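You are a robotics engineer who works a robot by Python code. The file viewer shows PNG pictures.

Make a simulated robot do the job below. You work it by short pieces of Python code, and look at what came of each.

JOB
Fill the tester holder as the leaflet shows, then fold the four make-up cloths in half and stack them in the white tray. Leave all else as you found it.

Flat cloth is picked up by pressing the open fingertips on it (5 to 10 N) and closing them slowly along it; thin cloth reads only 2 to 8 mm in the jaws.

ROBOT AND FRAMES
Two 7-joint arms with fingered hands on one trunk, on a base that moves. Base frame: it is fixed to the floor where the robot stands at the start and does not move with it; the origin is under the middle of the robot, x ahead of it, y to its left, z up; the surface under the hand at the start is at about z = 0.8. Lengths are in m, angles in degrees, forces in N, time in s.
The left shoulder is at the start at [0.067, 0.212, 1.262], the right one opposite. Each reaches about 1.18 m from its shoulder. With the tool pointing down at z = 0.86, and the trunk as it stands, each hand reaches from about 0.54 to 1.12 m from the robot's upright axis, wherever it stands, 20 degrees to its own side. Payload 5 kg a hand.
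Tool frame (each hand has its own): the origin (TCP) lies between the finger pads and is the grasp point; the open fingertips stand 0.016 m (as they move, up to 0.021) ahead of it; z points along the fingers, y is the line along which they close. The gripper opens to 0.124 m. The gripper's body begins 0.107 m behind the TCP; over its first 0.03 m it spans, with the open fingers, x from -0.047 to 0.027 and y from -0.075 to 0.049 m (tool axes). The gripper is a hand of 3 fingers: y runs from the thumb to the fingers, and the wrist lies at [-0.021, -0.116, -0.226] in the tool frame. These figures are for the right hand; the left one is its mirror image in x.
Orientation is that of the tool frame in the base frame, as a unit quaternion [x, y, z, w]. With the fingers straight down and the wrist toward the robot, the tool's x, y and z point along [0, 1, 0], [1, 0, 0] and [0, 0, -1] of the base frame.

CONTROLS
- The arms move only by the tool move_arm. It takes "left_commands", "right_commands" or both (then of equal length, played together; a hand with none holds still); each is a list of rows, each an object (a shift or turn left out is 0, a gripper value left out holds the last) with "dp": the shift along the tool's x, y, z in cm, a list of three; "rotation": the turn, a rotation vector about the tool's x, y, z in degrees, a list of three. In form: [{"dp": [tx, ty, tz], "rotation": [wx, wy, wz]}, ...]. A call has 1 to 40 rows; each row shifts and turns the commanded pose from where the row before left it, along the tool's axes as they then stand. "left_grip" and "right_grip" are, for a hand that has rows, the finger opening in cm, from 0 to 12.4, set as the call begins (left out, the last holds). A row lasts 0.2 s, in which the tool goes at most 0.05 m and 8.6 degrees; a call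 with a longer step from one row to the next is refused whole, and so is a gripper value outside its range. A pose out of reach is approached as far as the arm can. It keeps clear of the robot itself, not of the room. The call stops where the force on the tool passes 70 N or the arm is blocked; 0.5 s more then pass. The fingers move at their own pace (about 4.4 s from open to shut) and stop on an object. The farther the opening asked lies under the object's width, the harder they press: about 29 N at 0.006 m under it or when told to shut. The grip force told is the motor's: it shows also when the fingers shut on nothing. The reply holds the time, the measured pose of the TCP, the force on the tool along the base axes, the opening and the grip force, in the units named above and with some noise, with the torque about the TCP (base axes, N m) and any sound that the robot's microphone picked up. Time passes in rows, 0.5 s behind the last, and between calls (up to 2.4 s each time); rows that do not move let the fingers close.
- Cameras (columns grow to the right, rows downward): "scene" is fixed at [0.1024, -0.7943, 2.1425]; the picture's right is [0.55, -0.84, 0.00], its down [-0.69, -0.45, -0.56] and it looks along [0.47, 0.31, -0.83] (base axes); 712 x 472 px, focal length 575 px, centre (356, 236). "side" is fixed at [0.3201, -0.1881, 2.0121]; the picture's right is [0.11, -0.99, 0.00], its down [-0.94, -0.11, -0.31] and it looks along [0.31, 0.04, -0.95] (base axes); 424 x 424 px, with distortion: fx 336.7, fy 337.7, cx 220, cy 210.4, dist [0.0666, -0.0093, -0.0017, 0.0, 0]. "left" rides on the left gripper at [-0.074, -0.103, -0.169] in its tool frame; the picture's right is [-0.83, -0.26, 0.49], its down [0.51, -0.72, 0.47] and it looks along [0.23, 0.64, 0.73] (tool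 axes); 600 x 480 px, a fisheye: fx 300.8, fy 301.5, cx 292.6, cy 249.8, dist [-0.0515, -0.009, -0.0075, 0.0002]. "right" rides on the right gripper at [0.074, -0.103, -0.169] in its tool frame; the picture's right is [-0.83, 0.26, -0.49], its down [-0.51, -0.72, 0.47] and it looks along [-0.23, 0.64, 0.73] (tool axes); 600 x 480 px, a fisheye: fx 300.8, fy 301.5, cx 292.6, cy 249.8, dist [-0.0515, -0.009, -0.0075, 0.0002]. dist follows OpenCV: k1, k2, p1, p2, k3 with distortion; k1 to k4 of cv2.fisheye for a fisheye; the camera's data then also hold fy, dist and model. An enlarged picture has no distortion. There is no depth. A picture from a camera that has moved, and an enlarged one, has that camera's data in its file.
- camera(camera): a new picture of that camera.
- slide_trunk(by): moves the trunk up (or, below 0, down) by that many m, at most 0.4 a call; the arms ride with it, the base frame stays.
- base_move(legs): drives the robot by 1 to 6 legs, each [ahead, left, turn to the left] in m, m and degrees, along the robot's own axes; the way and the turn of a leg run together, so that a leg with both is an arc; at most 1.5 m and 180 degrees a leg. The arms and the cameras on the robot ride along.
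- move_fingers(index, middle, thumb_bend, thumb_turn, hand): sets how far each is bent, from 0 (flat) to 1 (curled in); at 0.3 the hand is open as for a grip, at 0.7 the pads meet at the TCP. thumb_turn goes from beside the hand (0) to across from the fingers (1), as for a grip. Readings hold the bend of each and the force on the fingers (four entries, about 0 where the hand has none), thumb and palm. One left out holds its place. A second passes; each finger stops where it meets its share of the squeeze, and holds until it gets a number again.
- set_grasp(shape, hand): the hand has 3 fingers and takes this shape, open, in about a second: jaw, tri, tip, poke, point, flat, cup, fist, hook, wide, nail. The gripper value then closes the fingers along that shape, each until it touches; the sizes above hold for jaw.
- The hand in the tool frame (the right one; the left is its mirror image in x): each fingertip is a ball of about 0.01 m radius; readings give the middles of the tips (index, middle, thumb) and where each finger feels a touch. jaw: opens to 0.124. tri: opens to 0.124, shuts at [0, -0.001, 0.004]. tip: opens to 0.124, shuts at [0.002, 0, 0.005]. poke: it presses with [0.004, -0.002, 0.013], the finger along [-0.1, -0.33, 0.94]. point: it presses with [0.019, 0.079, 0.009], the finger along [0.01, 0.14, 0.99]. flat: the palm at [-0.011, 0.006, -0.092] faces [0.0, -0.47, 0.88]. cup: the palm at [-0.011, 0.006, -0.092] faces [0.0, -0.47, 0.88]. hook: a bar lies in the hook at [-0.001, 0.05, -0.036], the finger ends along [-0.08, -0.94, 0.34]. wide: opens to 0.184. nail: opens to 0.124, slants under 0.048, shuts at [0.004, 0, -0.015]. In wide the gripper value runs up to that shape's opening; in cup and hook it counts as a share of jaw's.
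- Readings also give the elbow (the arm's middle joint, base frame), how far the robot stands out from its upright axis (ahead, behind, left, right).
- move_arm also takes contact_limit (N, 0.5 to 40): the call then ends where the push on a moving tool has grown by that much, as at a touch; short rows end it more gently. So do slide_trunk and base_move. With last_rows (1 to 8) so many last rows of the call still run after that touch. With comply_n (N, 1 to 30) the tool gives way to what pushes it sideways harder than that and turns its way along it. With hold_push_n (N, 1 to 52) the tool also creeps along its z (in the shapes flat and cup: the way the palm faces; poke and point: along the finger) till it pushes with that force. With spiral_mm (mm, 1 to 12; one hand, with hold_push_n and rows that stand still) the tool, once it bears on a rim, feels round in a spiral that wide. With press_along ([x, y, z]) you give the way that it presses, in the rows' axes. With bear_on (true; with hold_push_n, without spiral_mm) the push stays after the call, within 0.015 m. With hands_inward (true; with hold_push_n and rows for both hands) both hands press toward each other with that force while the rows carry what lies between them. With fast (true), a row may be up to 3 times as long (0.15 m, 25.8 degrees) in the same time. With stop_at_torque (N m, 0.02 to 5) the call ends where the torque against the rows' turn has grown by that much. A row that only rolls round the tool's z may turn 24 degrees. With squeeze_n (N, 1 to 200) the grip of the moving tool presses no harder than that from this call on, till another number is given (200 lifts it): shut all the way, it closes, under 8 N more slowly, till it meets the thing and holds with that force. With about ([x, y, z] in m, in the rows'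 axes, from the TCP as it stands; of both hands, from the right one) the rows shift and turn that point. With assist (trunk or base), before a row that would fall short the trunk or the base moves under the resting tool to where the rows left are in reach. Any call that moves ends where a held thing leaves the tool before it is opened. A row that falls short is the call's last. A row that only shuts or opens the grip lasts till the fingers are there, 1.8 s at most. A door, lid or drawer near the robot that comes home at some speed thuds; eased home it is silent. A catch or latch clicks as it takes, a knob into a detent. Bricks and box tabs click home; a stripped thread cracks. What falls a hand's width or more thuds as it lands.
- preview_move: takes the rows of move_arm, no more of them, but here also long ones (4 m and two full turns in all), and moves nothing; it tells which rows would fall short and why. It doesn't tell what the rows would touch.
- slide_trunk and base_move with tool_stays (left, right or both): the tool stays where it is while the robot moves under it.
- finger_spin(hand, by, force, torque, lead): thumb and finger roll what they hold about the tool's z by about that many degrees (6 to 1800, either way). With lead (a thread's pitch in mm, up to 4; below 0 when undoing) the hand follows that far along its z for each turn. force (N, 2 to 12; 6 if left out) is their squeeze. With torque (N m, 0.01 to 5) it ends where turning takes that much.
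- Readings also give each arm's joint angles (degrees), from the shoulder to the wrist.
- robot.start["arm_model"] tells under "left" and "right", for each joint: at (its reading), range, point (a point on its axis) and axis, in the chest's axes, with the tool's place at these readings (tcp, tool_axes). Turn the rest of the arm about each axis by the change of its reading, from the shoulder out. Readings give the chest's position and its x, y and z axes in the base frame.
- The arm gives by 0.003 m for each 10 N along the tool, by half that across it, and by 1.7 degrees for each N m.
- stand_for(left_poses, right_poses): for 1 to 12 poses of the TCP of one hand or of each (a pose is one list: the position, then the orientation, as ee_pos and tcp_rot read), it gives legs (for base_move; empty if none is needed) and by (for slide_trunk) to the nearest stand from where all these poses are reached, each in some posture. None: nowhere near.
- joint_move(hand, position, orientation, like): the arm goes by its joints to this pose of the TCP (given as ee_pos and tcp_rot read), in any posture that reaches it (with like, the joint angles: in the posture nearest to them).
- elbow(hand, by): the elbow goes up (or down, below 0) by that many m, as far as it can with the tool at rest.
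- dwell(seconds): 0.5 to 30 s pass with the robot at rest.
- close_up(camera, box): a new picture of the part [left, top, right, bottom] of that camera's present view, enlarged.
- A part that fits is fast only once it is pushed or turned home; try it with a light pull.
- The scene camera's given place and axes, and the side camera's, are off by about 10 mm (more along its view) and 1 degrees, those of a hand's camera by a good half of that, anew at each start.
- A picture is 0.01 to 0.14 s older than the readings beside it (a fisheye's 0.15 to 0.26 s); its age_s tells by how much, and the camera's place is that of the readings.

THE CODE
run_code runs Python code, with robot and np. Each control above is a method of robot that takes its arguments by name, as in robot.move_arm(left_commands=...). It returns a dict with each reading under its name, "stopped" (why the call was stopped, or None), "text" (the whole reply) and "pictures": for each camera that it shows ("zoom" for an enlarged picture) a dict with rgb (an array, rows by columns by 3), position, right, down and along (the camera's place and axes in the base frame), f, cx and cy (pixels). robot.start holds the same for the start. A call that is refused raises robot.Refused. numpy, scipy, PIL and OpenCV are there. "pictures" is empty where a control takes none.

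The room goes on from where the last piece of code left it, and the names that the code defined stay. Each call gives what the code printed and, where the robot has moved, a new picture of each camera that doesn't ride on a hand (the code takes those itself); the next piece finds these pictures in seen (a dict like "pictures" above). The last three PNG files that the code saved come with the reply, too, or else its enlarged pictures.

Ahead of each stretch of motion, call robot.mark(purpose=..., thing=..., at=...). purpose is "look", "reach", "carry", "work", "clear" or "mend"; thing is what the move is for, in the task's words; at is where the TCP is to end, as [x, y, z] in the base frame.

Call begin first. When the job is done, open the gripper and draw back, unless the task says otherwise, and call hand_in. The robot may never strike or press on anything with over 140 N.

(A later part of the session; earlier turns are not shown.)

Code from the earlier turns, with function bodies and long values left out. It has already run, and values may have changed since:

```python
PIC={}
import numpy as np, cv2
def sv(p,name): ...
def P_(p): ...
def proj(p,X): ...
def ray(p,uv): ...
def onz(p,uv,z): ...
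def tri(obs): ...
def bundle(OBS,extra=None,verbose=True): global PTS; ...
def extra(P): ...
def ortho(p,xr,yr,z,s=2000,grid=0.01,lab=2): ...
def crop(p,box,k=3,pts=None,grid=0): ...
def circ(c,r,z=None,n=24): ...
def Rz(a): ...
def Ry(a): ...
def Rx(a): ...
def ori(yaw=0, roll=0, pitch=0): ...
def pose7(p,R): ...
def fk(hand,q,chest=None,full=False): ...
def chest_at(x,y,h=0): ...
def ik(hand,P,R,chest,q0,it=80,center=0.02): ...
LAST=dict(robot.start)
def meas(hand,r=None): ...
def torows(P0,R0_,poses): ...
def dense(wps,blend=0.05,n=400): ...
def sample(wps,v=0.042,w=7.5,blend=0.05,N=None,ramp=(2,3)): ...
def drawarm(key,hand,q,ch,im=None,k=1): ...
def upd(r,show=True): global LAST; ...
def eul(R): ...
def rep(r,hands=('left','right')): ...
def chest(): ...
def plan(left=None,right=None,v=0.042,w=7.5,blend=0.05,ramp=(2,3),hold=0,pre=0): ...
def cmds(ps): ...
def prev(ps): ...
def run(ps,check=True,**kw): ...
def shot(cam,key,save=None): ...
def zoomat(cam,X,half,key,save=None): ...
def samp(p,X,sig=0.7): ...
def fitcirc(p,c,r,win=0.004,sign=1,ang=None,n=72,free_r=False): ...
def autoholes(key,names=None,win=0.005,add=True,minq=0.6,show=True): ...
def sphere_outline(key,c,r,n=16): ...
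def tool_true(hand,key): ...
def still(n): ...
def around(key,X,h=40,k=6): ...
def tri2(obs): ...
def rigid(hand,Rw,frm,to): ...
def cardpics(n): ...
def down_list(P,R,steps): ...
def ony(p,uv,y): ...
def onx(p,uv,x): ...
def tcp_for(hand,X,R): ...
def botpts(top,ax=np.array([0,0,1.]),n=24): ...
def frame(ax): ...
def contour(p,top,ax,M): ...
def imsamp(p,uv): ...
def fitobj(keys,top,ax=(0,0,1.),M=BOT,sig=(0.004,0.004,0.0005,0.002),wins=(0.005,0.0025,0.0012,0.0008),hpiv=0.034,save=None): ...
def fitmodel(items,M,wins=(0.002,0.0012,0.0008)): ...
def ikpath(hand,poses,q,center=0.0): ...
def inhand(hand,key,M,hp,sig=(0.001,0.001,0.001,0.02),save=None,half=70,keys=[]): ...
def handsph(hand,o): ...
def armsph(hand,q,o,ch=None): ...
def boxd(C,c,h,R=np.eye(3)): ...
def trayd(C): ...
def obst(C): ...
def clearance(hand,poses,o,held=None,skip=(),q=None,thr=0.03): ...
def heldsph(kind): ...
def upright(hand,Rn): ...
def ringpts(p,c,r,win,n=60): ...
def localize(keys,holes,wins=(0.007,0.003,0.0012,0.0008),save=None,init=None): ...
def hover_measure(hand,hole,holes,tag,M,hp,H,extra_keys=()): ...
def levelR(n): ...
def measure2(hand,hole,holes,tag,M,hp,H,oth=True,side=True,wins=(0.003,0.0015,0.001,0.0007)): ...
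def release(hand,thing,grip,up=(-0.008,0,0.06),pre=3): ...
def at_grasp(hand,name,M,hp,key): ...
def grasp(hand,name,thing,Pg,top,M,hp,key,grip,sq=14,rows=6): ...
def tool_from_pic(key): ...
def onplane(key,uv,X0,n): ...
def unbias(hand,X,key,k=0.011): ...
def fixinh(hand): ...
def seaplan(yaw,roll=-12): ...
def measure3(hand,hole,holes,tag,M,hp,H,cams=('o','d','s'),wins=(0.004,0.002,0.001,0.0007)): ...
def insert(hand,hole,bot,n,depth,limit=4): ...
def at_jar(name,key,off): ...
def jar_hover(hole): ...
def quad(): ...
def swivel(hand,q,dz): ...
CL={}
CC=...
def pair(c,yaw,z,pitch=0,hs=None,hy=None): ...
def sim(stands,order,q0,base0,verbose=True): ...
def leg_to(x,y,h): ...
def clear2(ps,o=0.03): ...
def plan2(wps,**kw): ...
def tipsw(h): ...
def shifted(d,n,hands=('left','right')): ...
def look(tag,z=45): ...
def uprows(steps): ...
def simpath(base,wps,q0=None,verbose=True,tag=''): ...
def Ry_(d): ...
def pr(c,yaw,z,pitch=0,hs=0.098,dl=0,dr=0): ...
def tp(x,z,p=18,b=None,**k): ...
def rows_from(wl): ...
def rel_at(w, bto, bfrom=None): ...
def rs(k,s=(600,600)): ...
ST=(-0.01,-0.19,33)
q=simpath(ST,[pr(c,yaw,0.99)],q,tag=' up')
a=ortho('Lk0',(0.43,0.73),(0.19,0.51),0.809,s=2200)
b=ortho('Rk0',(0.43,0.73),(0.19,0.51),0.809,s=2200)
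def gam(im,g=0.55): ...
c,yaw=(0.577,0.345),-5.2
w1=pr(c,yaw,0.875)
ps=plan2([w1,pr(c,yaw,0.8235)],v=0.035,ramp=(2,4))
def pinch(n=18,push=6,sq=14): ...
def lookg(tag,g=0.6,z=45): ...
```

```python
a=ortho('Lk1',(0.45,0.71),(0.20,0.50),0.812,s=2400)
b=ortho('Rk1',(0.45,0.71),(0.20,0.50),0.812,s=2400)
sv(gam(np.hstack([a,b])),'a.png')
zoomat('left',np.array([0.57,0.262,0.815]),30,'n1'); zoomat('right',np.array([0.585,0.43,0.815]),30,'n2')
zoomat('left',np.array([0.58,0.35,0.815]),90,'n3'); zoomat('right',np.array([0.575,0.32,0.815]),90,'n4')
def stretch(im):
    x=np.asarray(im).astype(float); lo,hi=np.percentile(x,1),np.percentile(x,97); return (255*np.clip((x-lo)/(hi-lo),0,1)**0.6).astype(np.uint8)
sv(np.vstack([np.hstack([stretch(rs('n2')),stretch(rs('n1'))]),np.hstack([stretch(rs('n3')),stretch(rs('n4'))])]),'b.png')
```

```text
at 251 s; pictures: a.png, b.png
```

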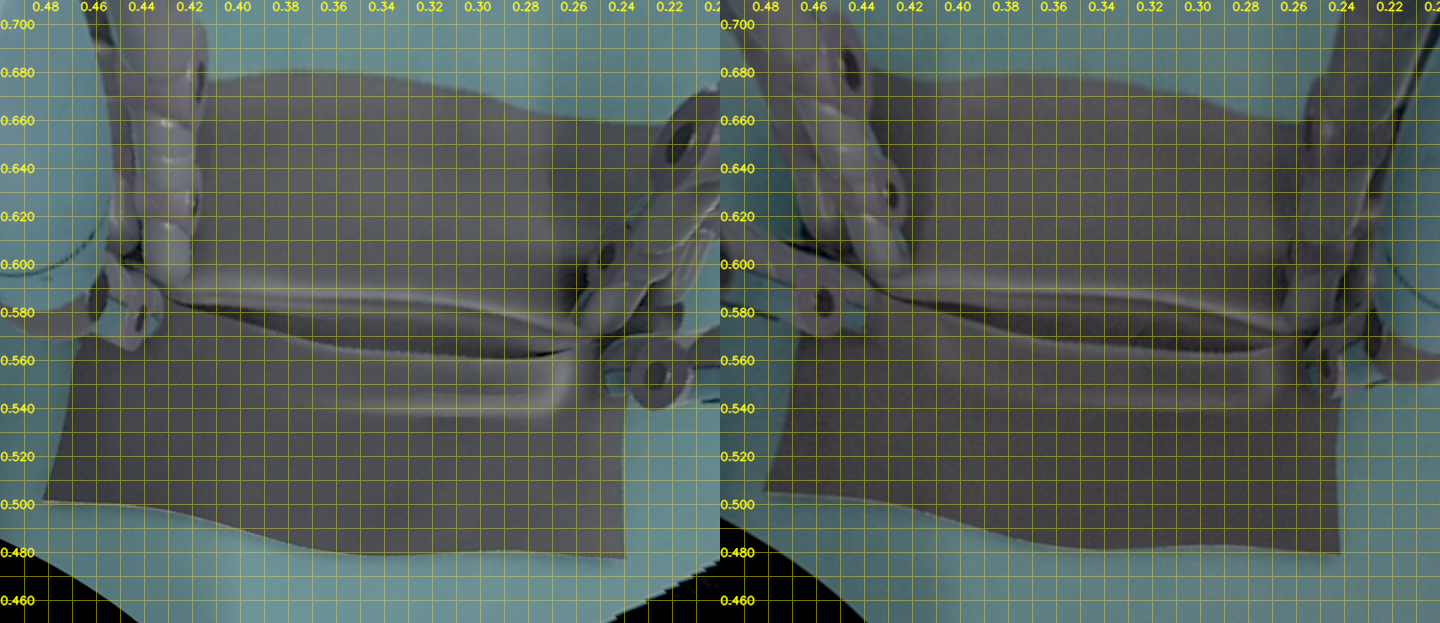

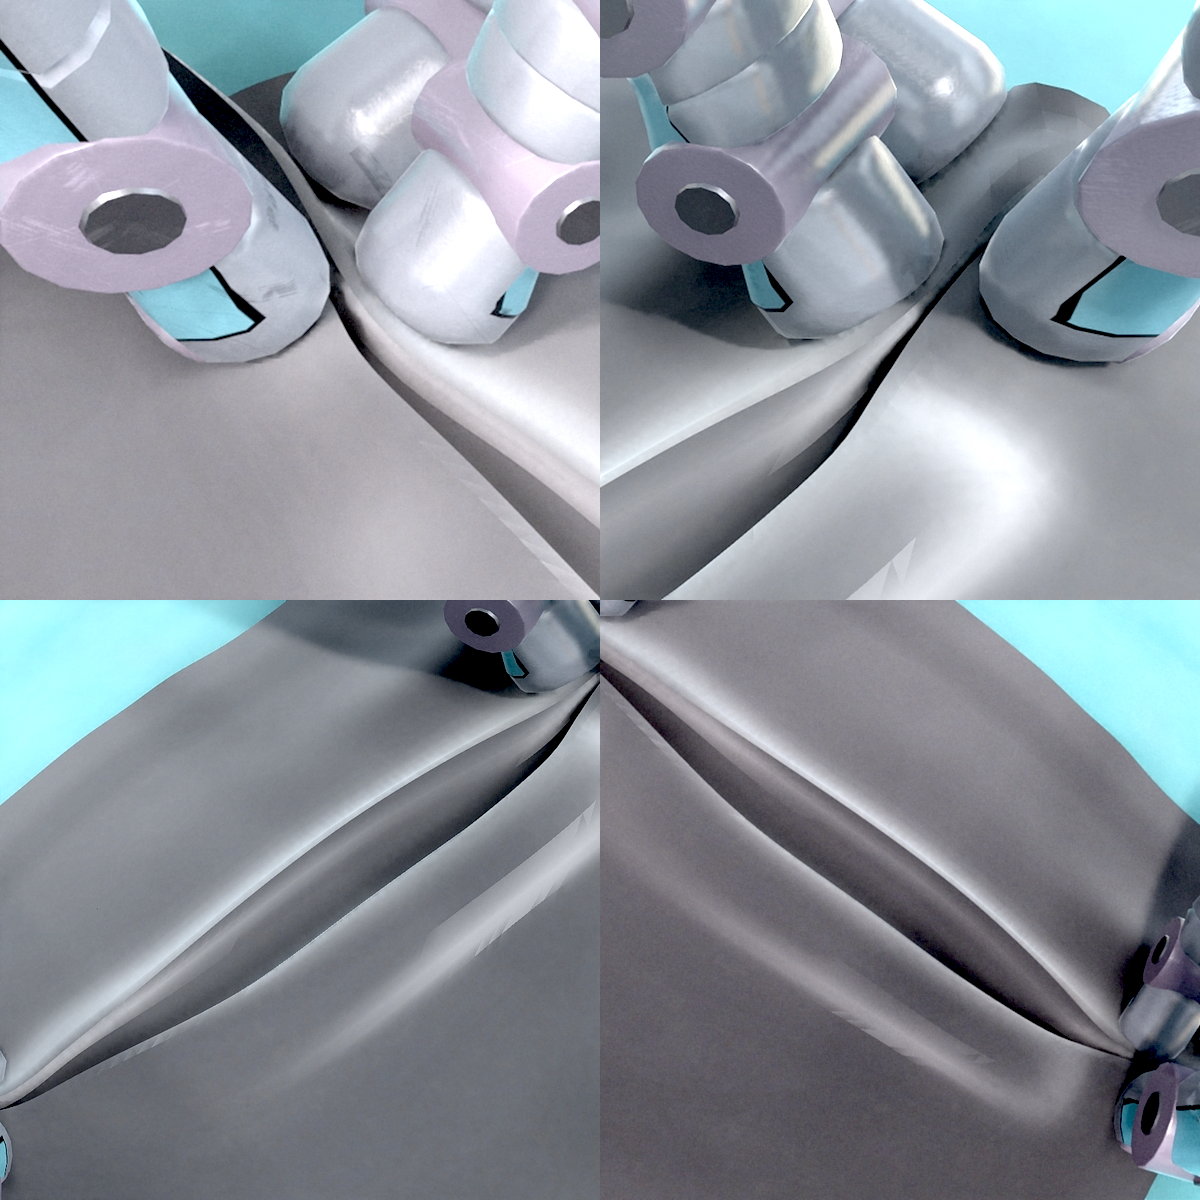

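```python
robot.mark(purpose='mend',thing='black make-up cloth',at=[0.586,0.443,0.819])
r=robot.move_arm(left_commands=still(14),right_commands=still(14),hold_push_n=4,left_grip=9.2,right_grip=9.2); upd(r)
print(LAST['left_fingertips'],LAST['right_fingertips'])
lookg('k2')
a=ortho('Lk2',(0.43,0.73),(0.20,0.50),0.810,s=2400)
b=ortho('Rk2',(0.43,0.73),(0.20,0.50),0.810,s=2400)
sv(gam(np.hstack([a,b])),'c.png')
```

```text
t 254.6 stopped None base [-0.0102, -0.1941, 33.5] chest [0.0317, -0.1659, 1.2679]
  left [0.5856 0.4434 0.8195] [-13.3   0.   -0.3] F [3.0, 0.2, 3.2] T [-0.09, -0.15, -0.05] open 0.0724 gf 0.1 elb [0.0431, 0.412, 1.0039] q [ 72  37 -44  80  67 -63 -22]
  right [0.5686 0.2482 0.8182] [ 2.8 -0.2 -0.3] F [2.9, 1.9, 4.6] T [-0.37, -0.14, -0.1] open 0.0685 gf 0.8 elb [0.583, -0.1999, 1.07] q [  91   19  -87   97   31 -100  106]
  > left_mean force: [0.8, 0.17, 4.78]
  > right_mean force: [2.39, 2.1, 4.13]
  > left joints allow a turn about the tool's z of: [140.0, -60.0]
  > right joints allow a turn about the tool's z of: [70.0, -260.0]
[[-0.0077, 0.0455, 0.0057], [0.0153, 0.0462, 0.0056], [0.0004, -0.0473, 0.0039]] [[0.0084, 0.0432, 0.0044], [-0.0159, 0.0457, 0.0049], [0.0008, -0.0448, 0.0032]]
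at 255 s; pictures: scene, side, b.png, a.png, c.png
```

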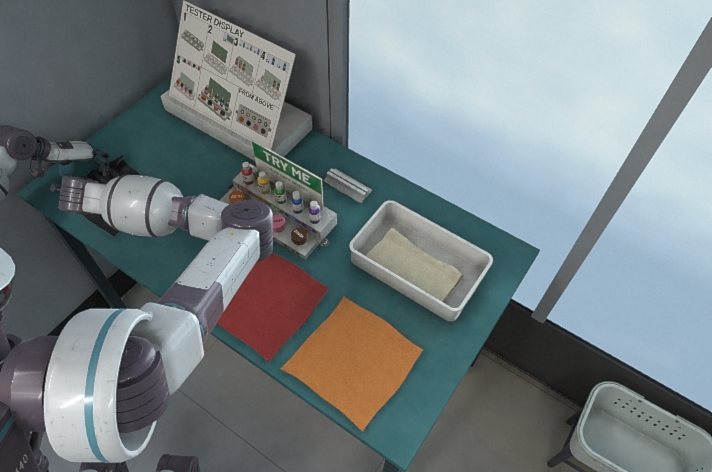

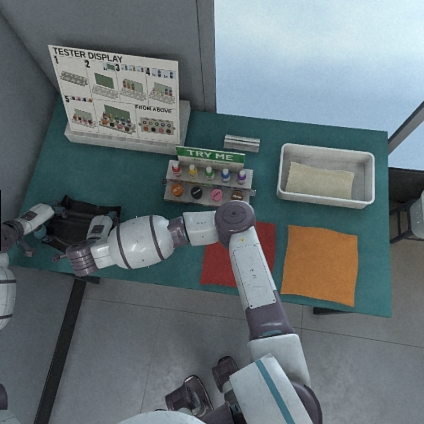

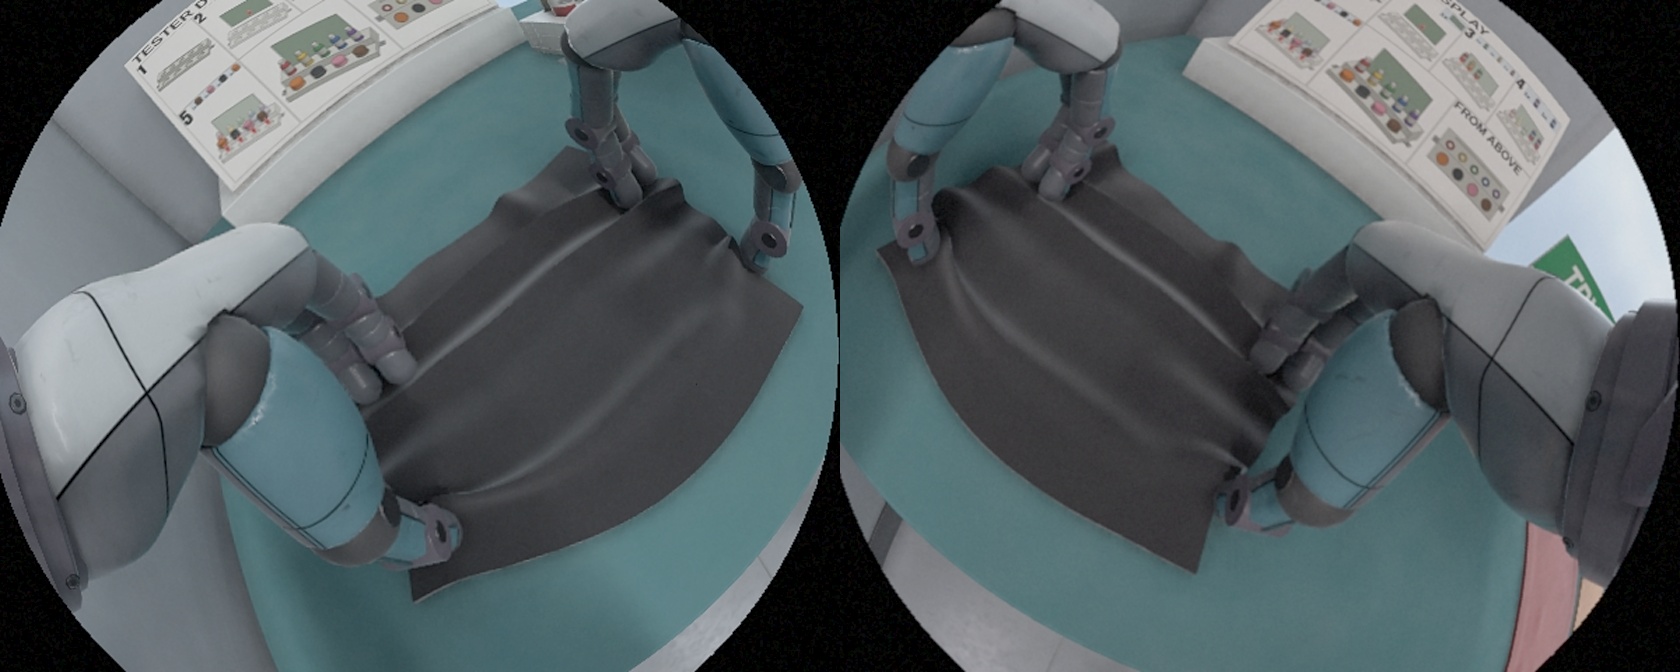

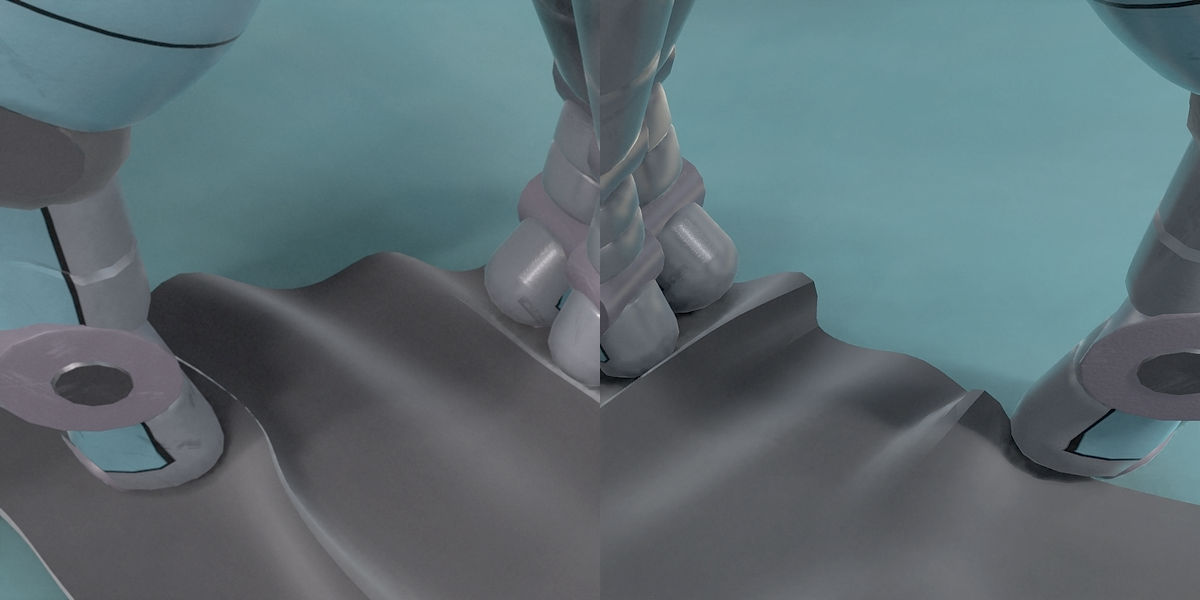

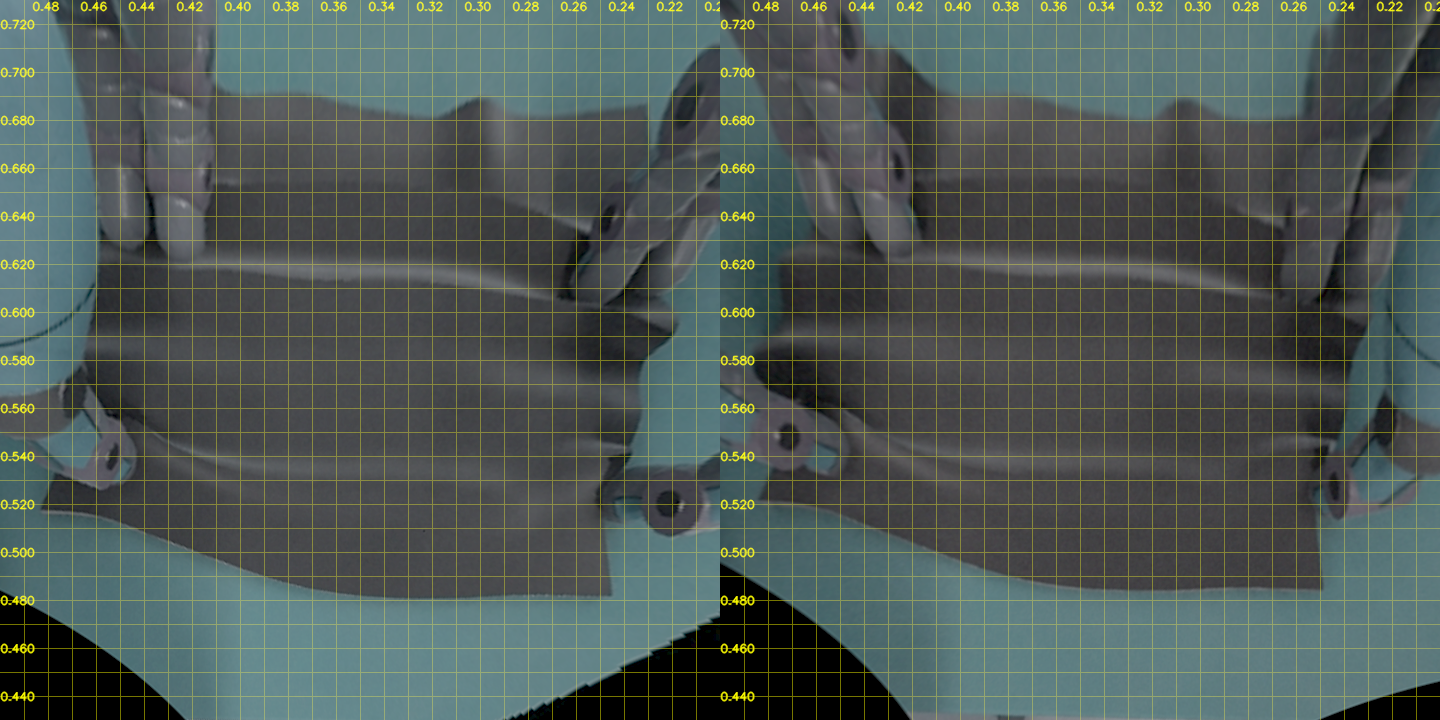

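```python
robot.mark(purpose='mend',thing='black make-up cloth',at=[0.586,0.443,0.845])
st=[0.003,0.007,0.010,0.007,0,0]
r=robot.move_arm(left_commands=uprows(st),right_commands=uprows(st),left_grip=7.0,right_grip=7.0); upd(r)
shot('left','Lk3'); shot('right','Rk3')
zoomat('left',np.array([0.58,0.30,0.815]),110,'n1'); zoomat('right',np.array([0.59,0.39,0.815]),110,'n2')
def st2(im,lo=15,hi=95,g=0.8):
    x=np.asarray(im).astype(float); return (255*np.clip((x-lo)/(hi-lo),0,1)**g).astype(np.uint8)
sv(np.hstack([st2(rs('n2',(800,800))),st2(rs('n1',(800,800)))]),'b.png')
a=ortho('Lk3',(0.45,0.73),(0.20,0.50),0.810,s=2400)
b=ortho('Rk3',(0.45,0.73),(0.20,0.50),0.810,s=2400)
sv(st2(np.hstack([a,b]),10,130),'c.png')
zoomat('side',np.array([0.59,0.345,0.815]),50,'n3'); zoomat('scene',np.array([0.59,0.345,0.815]),60,'n4')
sv(np.hstack([st2(rs('n3',(800,800)),5,110),st2(rs('n4',(900,800)),5,110)]),'a.png')
```

```text
t 255.8 stopped stopped in row 5 (left hand): the held thing left the tool; the commanded pose is now the measured one base [-0.0102, -0.1941, 33.5] chest [0.0317, -0.1655, 1.2679]
  left [0.5848 0.4445 0.8444] [-13.3  -0.1   0.1] F [0.3, 0.5, -0.3] T [-0.1, 0.01, -0.03] open 0.0655 gf 0.0 elb [0.0439, 0.4168, 1.013] q [ 73  37 -44  81  68 -65 -21]
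  right [0.5674 0.2488 0.8445] [ 2.8 -0.2  0. ] F [0.5, 1.4, 0.8] T [-0.37, 0.03, -0.1] open 0.069 gf 0.1 elb [0.5872, -0.2, 1.079] q [  92   19  -85   99   32 -102  105]
  > left joints allow a turn about the tool's z of: [140.0, -60.0]
  > right joints allow a turn about the tool's z of: [70.0, -260.0]
  > stopped in row 5 (left hand): the held thing left the tool; the commanded pose is now the measured one
at 256 s; pictures: scene, side, b.png, c.png, a.png
```

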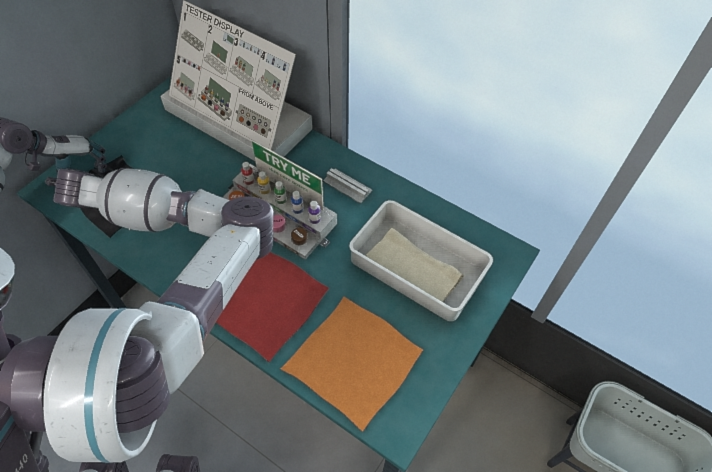

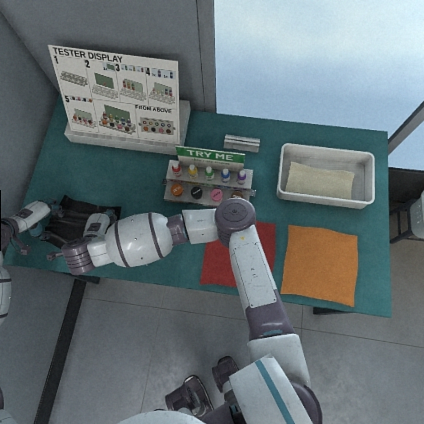

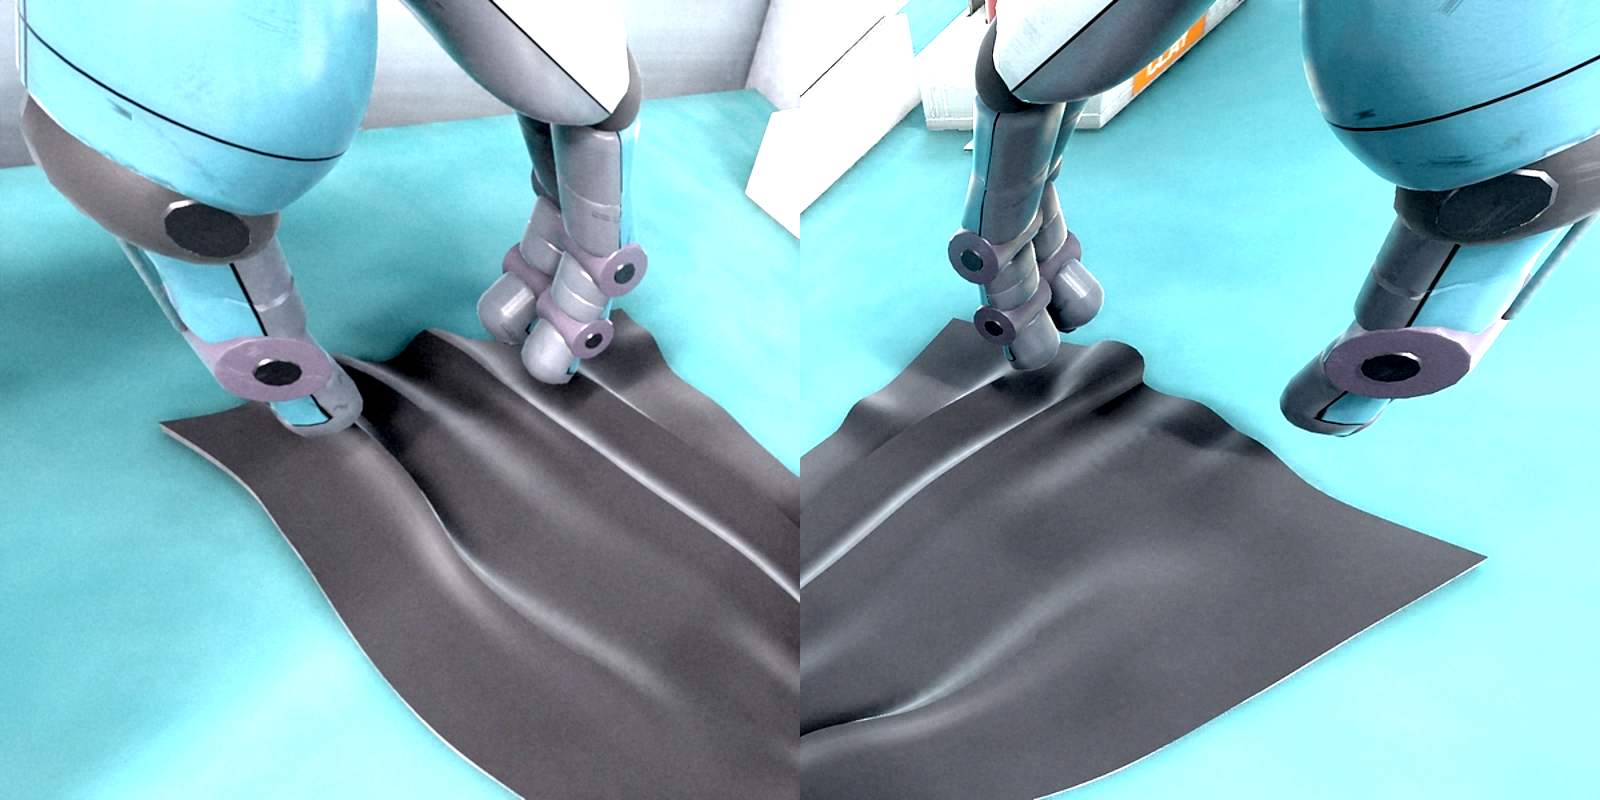

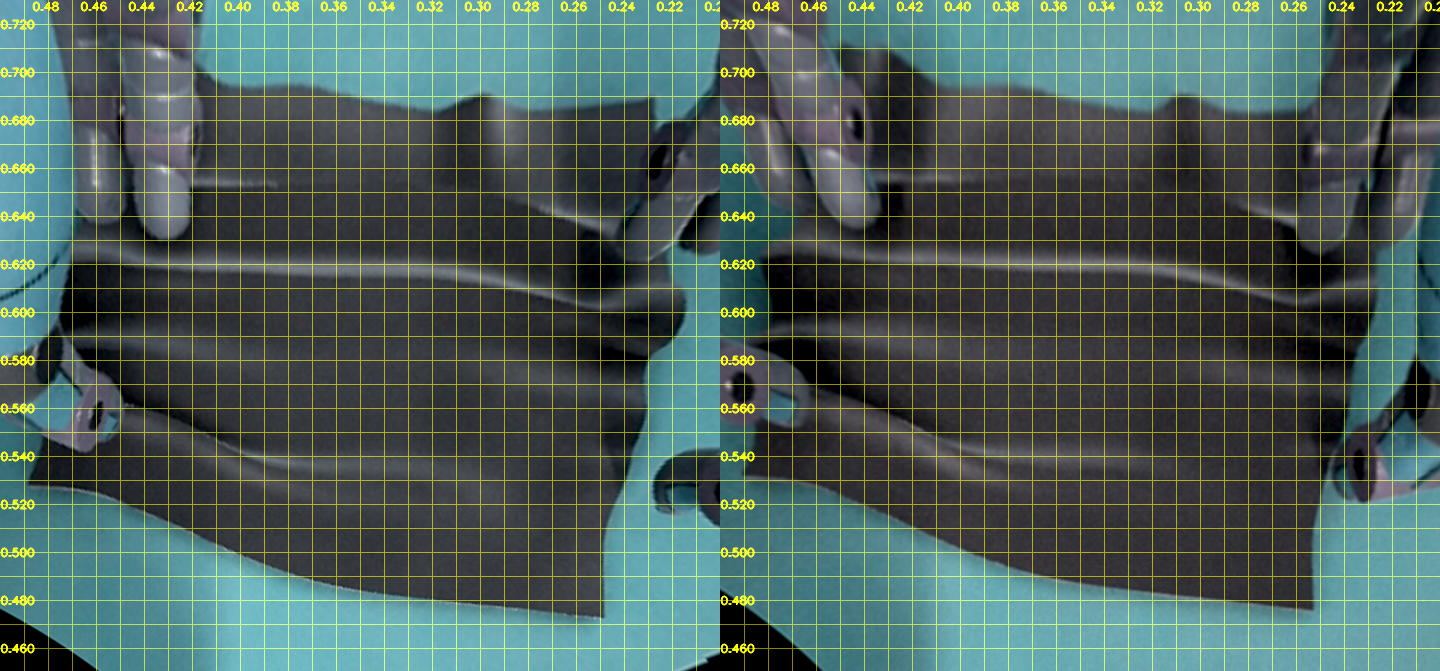

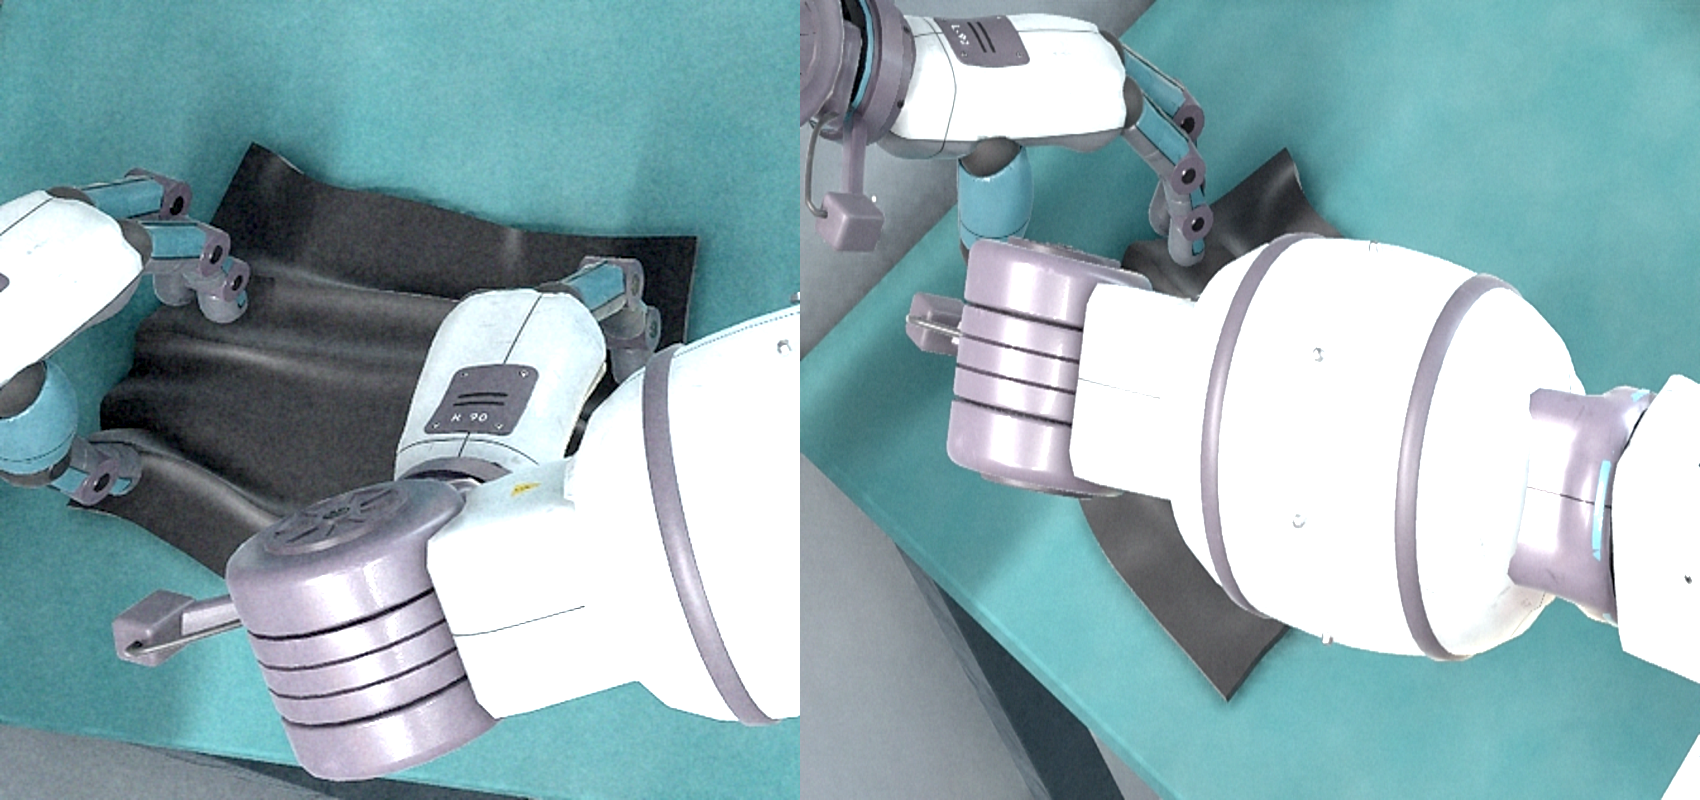

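```python
X=np.array([0.535,0.462,0.825])
zoomat('right',X,42,'n1'); zoomat('left',X,70,'n2'); zoomat('side',X,16,'n3'); zoomat('right',np.array([0.52,0.43,0.815]),70,'n4')
sv(np.vstack([np.hstack([st2(rs('n1',(700,700)),10,130),st2(rs('n2',(700,700)),10,130)]),np.hstack([st2(rs('n3',(700,700)),5,130),st2(rs('n4',(700,700)),10,130)])]),'a.png')
print(tipsw('left'))
```

```text
[[0.6244 0.4265 0.8396]
 [0.6318 0.4497 0.8393]
 [0.5407 0.4556 0.8414]]
at 256 s; pictures: a.png
```

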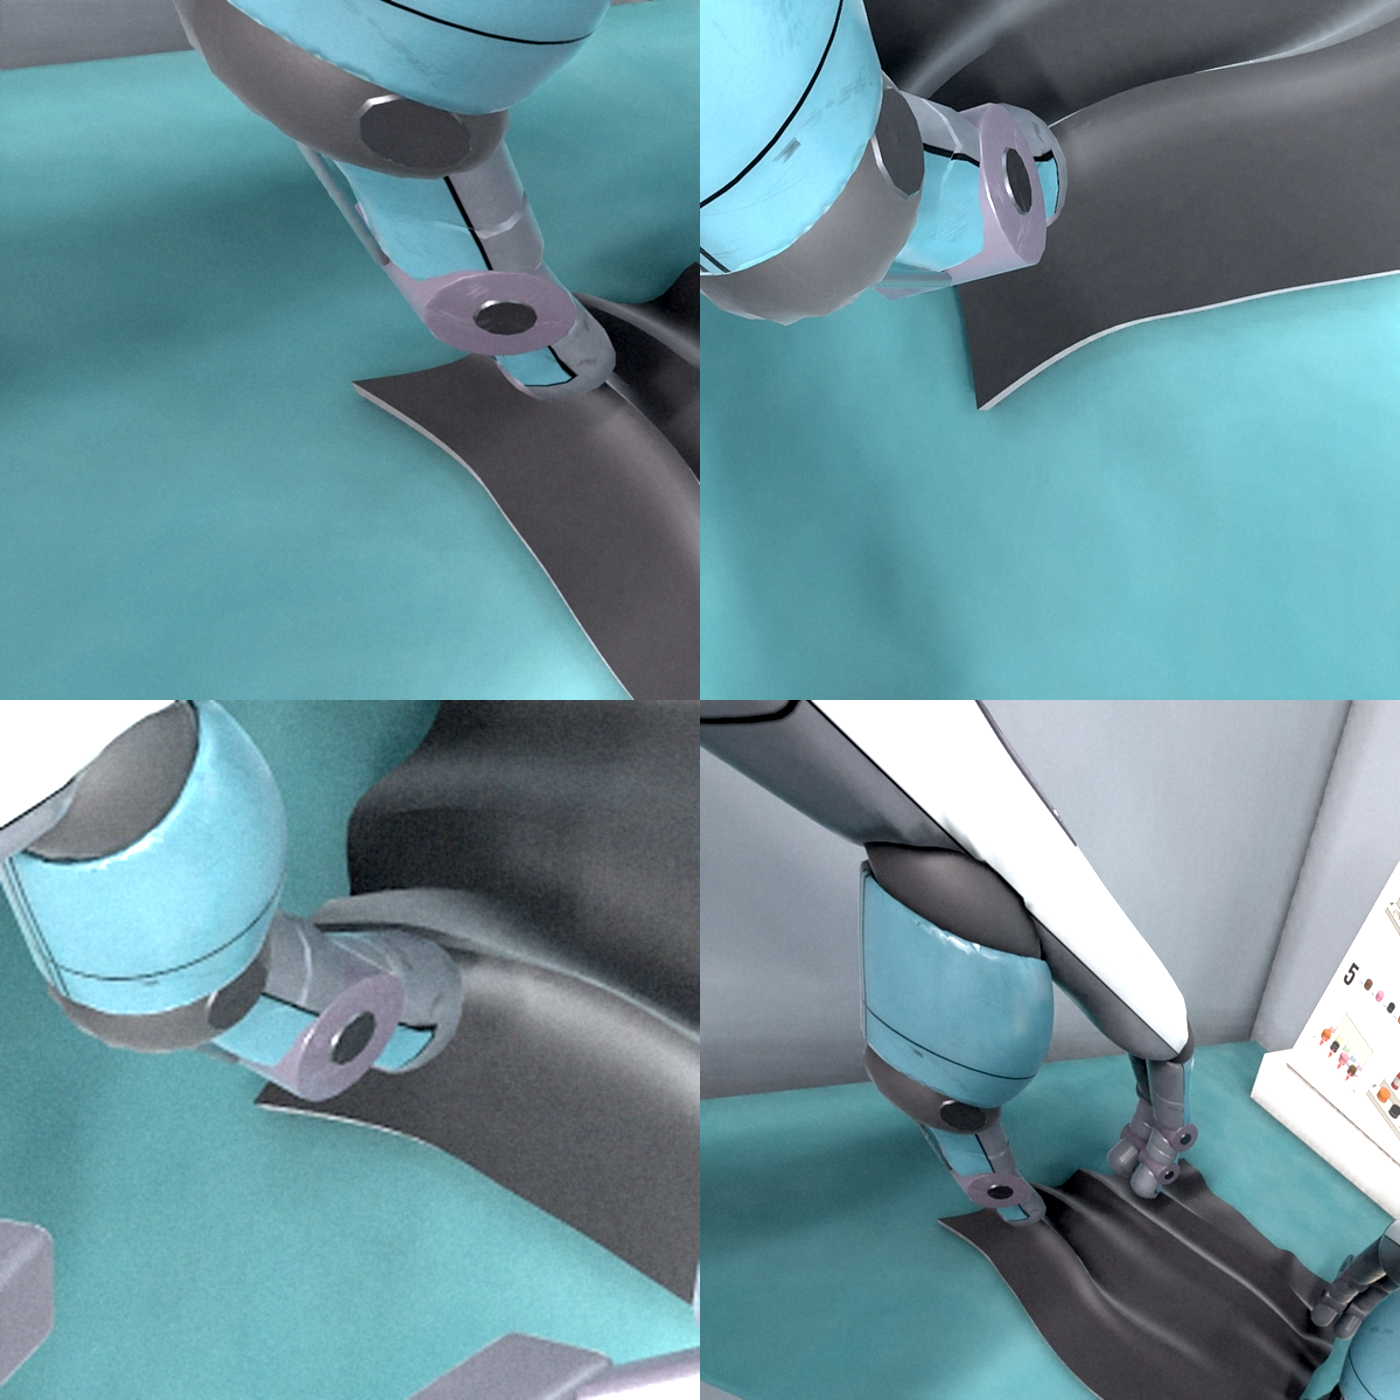

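```python
def finger_pose(h,F,yaw,pitch,open_m):
    R=ori(yaw,0,pitch); off=np.array([0.004 if h=='left' else -0.004,open_m/2+0.010,0.005])
    return (np.array(F)-R@off,R)
robot.mark(purpose='mend',thing='black make-up cloth',at=[0.508,0.454,0.825])
FL_=np.array([0.534,0.452,0.8175]); FR_=np.array([0.495,0.273,0.8175])
L1=finger_pose('left',FL_+[0.004,0,0.028],-15,7,0.032); R1=finger_pose('right',FR_+[0.004,0,0.028],7,7,0.032)
L2=finger_pose('left',FL_,-15,7,0.032); R2=finger_pose('right',FR_,7,7,0.032)
print(L2[0],R2[0])
ps=plan(left=[L1+(0.012,),L2],right=[R1+(0.012,),R2],v=0.014,hold=2)
clear2(ps,0.016); prev(ps)
pe=plan(left=[L2,(L2[0]+[-0.073,0,0],L2[1])],right=[R2,(R2[0]+[-0.039,-0.013,0],R2[1])],v=0.03); clear2(pe,0.016); prev(pe)
```

```text
[0.5086 0.4547 0.8256] [0.4695 0.2739 0.8256]
{'wall': 0.065, 'arms': 0.033, 'err': 0.0, 'lim': 10.289} {('l', 'table'): (0.001, 'hand', 11), ('r', 'table'): (0.001, 'hand', 11)} L [ 71  43 -44  87  68 -70 -21] R [  89   14  -84  100   36 -103  106]
preview 14 rows: every row is in reach
{'wall': 0.065, 'arms': 0.032, 'err': 0.0, 'lim': 8.416} {('l', 'table'): (0.001, 'hand', 5), ('r', 'table'): (0.001, 'hand', 6)} L [ 64  51 -42  96  71 -68 -19] R [  88   13  -85  104   35 -107  110]
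preview 8 rows: every row is in reach
at 256 s; pictures: scene, side
```

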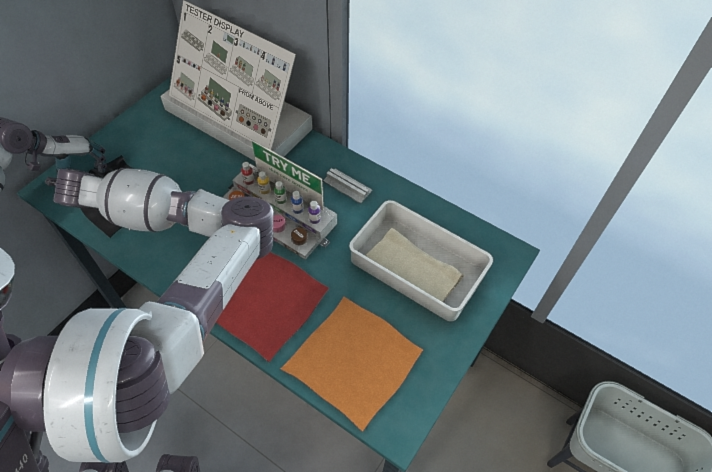

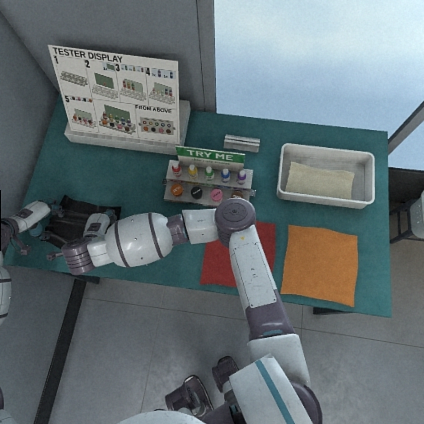

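```python
r=run(ps,left_grip=3.2,right_grip=3.2)
print(tipsw('left'),tipsw('right'))
shot('left','Lk4'); shot('right','Rk4')
sv(gam(np.hstack([crop(k+'k4',[0,0,600,480],1.4) for k in'LR']),0.6),'b.png')
zoomat('right',np.array([0.53,0.45,0.815]),45,'n1'); zoomat('left',np.array([0.495,0.273,0.815]),45,'n2')
sv(np.hstack([st2(rs('n1'),10,130),st2(rs('n2'),10,130)]),'a.png')
```

```text
preview 14 rows: every row is in reach
t 259.5 stopped None base [-0.0102, -0.1941, 33.5] chest [0.0316, -0.1654, 1.2676]
  left [0.5069 0.4562 0.8254] [-14.7   0.2   6.6] F [-0.6, 0.5, 0.8] T [-0.06, -0.06, 0.02] open 0.0308 gf 0.0 elb [-0.0088, 0.4319, 1.018] q [ 70  43 -44  87  68 -70 -21]
  right [0.4686 0.275  0.8256] [6.7 0.2 6.8] F [0.7, 1.5, 0.8] T [-0.41, 0.06, -0.06] open 0.0316 gf 0.0 elb [0.561, -0.163, 1.0521] q [  89   13  -84  100   36 -103  107]
  > left_mean force: [-0.27, 0.41, 0.88]
  > right_mean force: [0.64, 1.45, 0.85]
  > left joints allow a turn about the tool's z of: [150.0, -50.0]
  > right joints allow a turn about the tool's z of: [60.0, -260.0]
[[0.5286 0.4411 0.8181]
 [0.5337 0.4647 0.8178]
 [0.4797 0.4631 0.8248]] [[0.4917 0.2855 0.8176]
 [0.4953 0.2628 0.8173]
 [0.4402 0.272  0.8253]]
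at 259 s; pictures: scene, side, b.png, a.png
```

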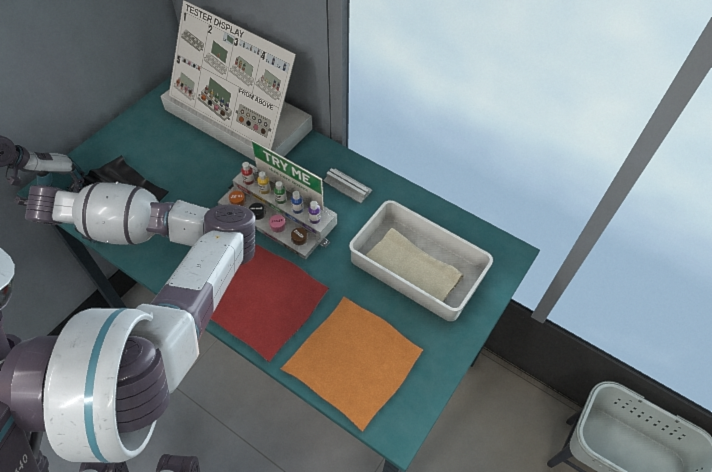

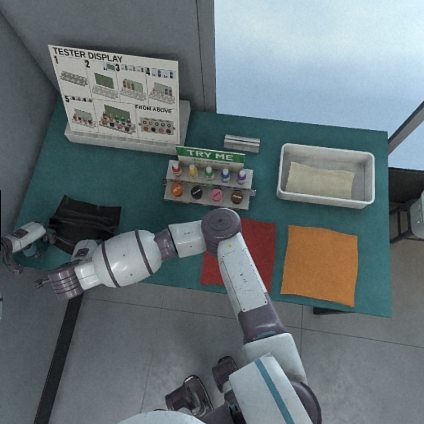

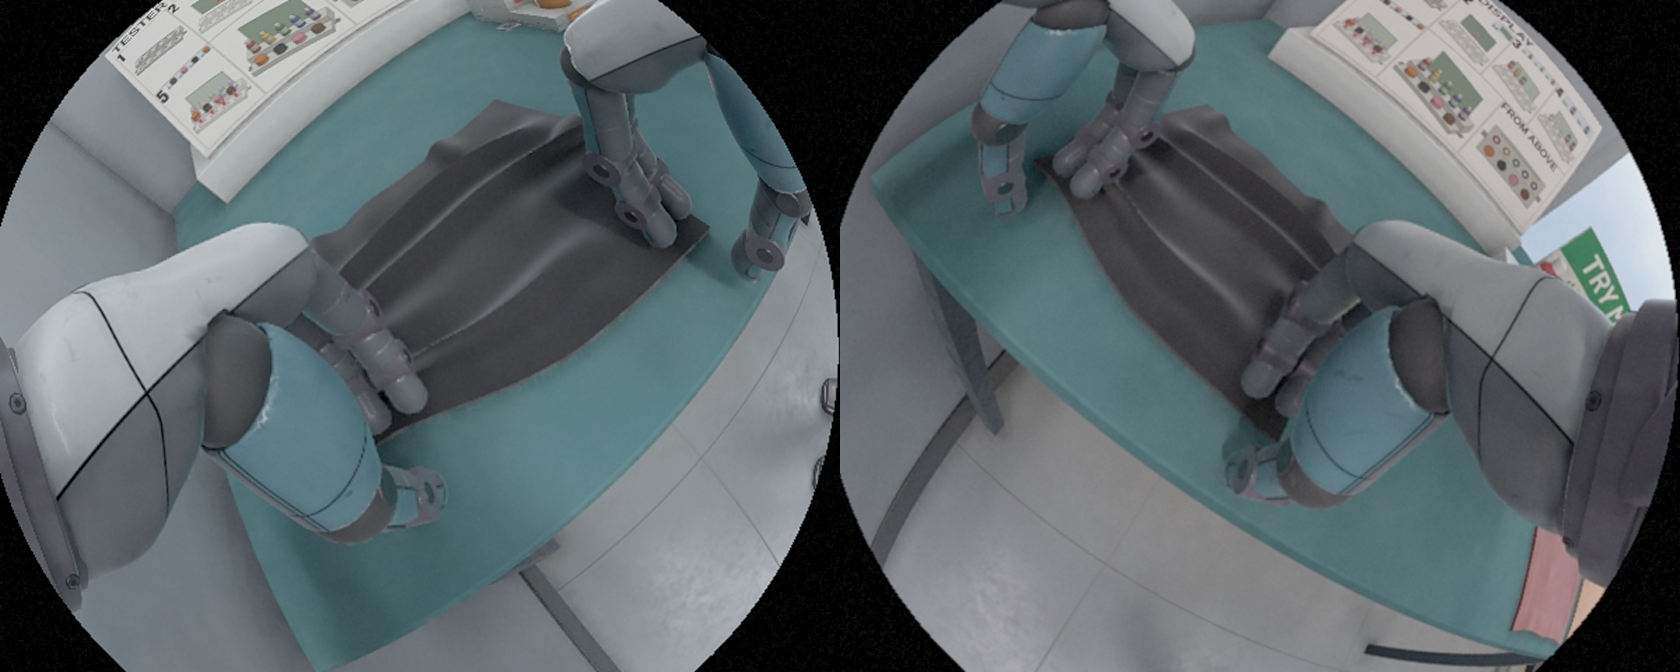

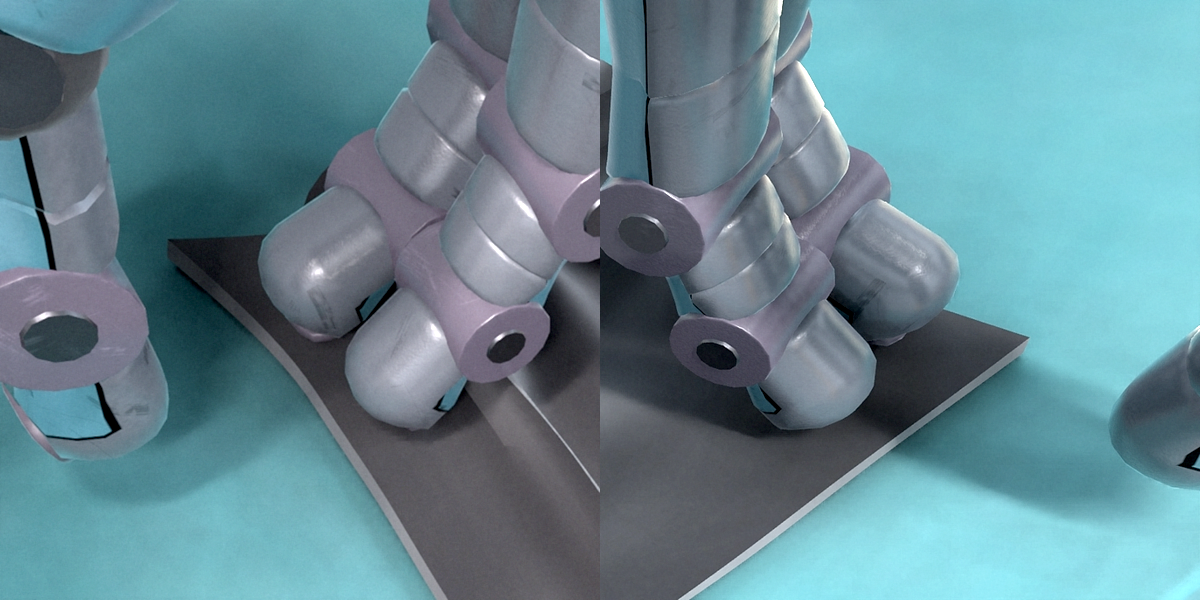

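```python
robot.mark(purpose='mend',thing='black make-up cloth',at=[0.434,0.456,0.823])
def stroke_rows(h,d,n,pre=3):
    P,R=meas(h); w=np.sin(np.linspace(0,np.pi,n+2)[1:-1])**0.6; w/=w.sum(); dl=R.T@np.array(d)*100
    return still(pre)+[{'dp':[float(v) for v in dl*k],'rotation':[0,0,0]} for k in w]+still(1)
r=robot.move_arm(left_commands=stroke_rows('left',[-0.073,0,0],11),right_commands=stroke_rows('right',[-0.039,-0.013,0],11),hold_push_n=4); upd(r)
shot('left','Lk5'); shot('right','Rk5')
sv(gam(np.hstack([crop(k+'k5',[0,0,600,480],1.4) for k in'LR']),0.6),'b.png')
a=ortho('Lk5',(0.41,0.73),(0.20,0.50),0.809,s=2400)
b=ortho('Rk5',(0.41,0.73),(0.20,0.50),0.809,s=2400)
sv(st2(np.hstack([a,b]),10,130),'c.png')
```

```text
t 263.0 stopped None base [-0.0102, -0.1941, 33.5] chest [0.0317, -0.1656, 1.2676]
  left [0.4336 0.4568 0.8204] [-14.8  -0.1   6.9] F [0.2, 0.7, 0.1] T [-0.11, 0.02, -0.02] open 0.032 gf 0.0 elb [-0.0829, 0.4411, 1.0261] q [ 64  51 -41  96  71 -68 -20]
  right [0.4298 0.2621 0.8214] [6.7 0.2 6.8] F [0.2, 0.9, 2.1] T [-0.39, 0.04, -0.05] open 0.0308 gf 0.2 elb [0.552, -0.161, 1.037] q [  87   13  -85  104   34 -107  110]
  > left joints allow a turn about the tool's z of: [160.0, -60.0]
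  > right joints allow a turn about the tool's z of: [60.0, -270.0]
at 263 s; pictures: scene, side, b.png, c.png
```

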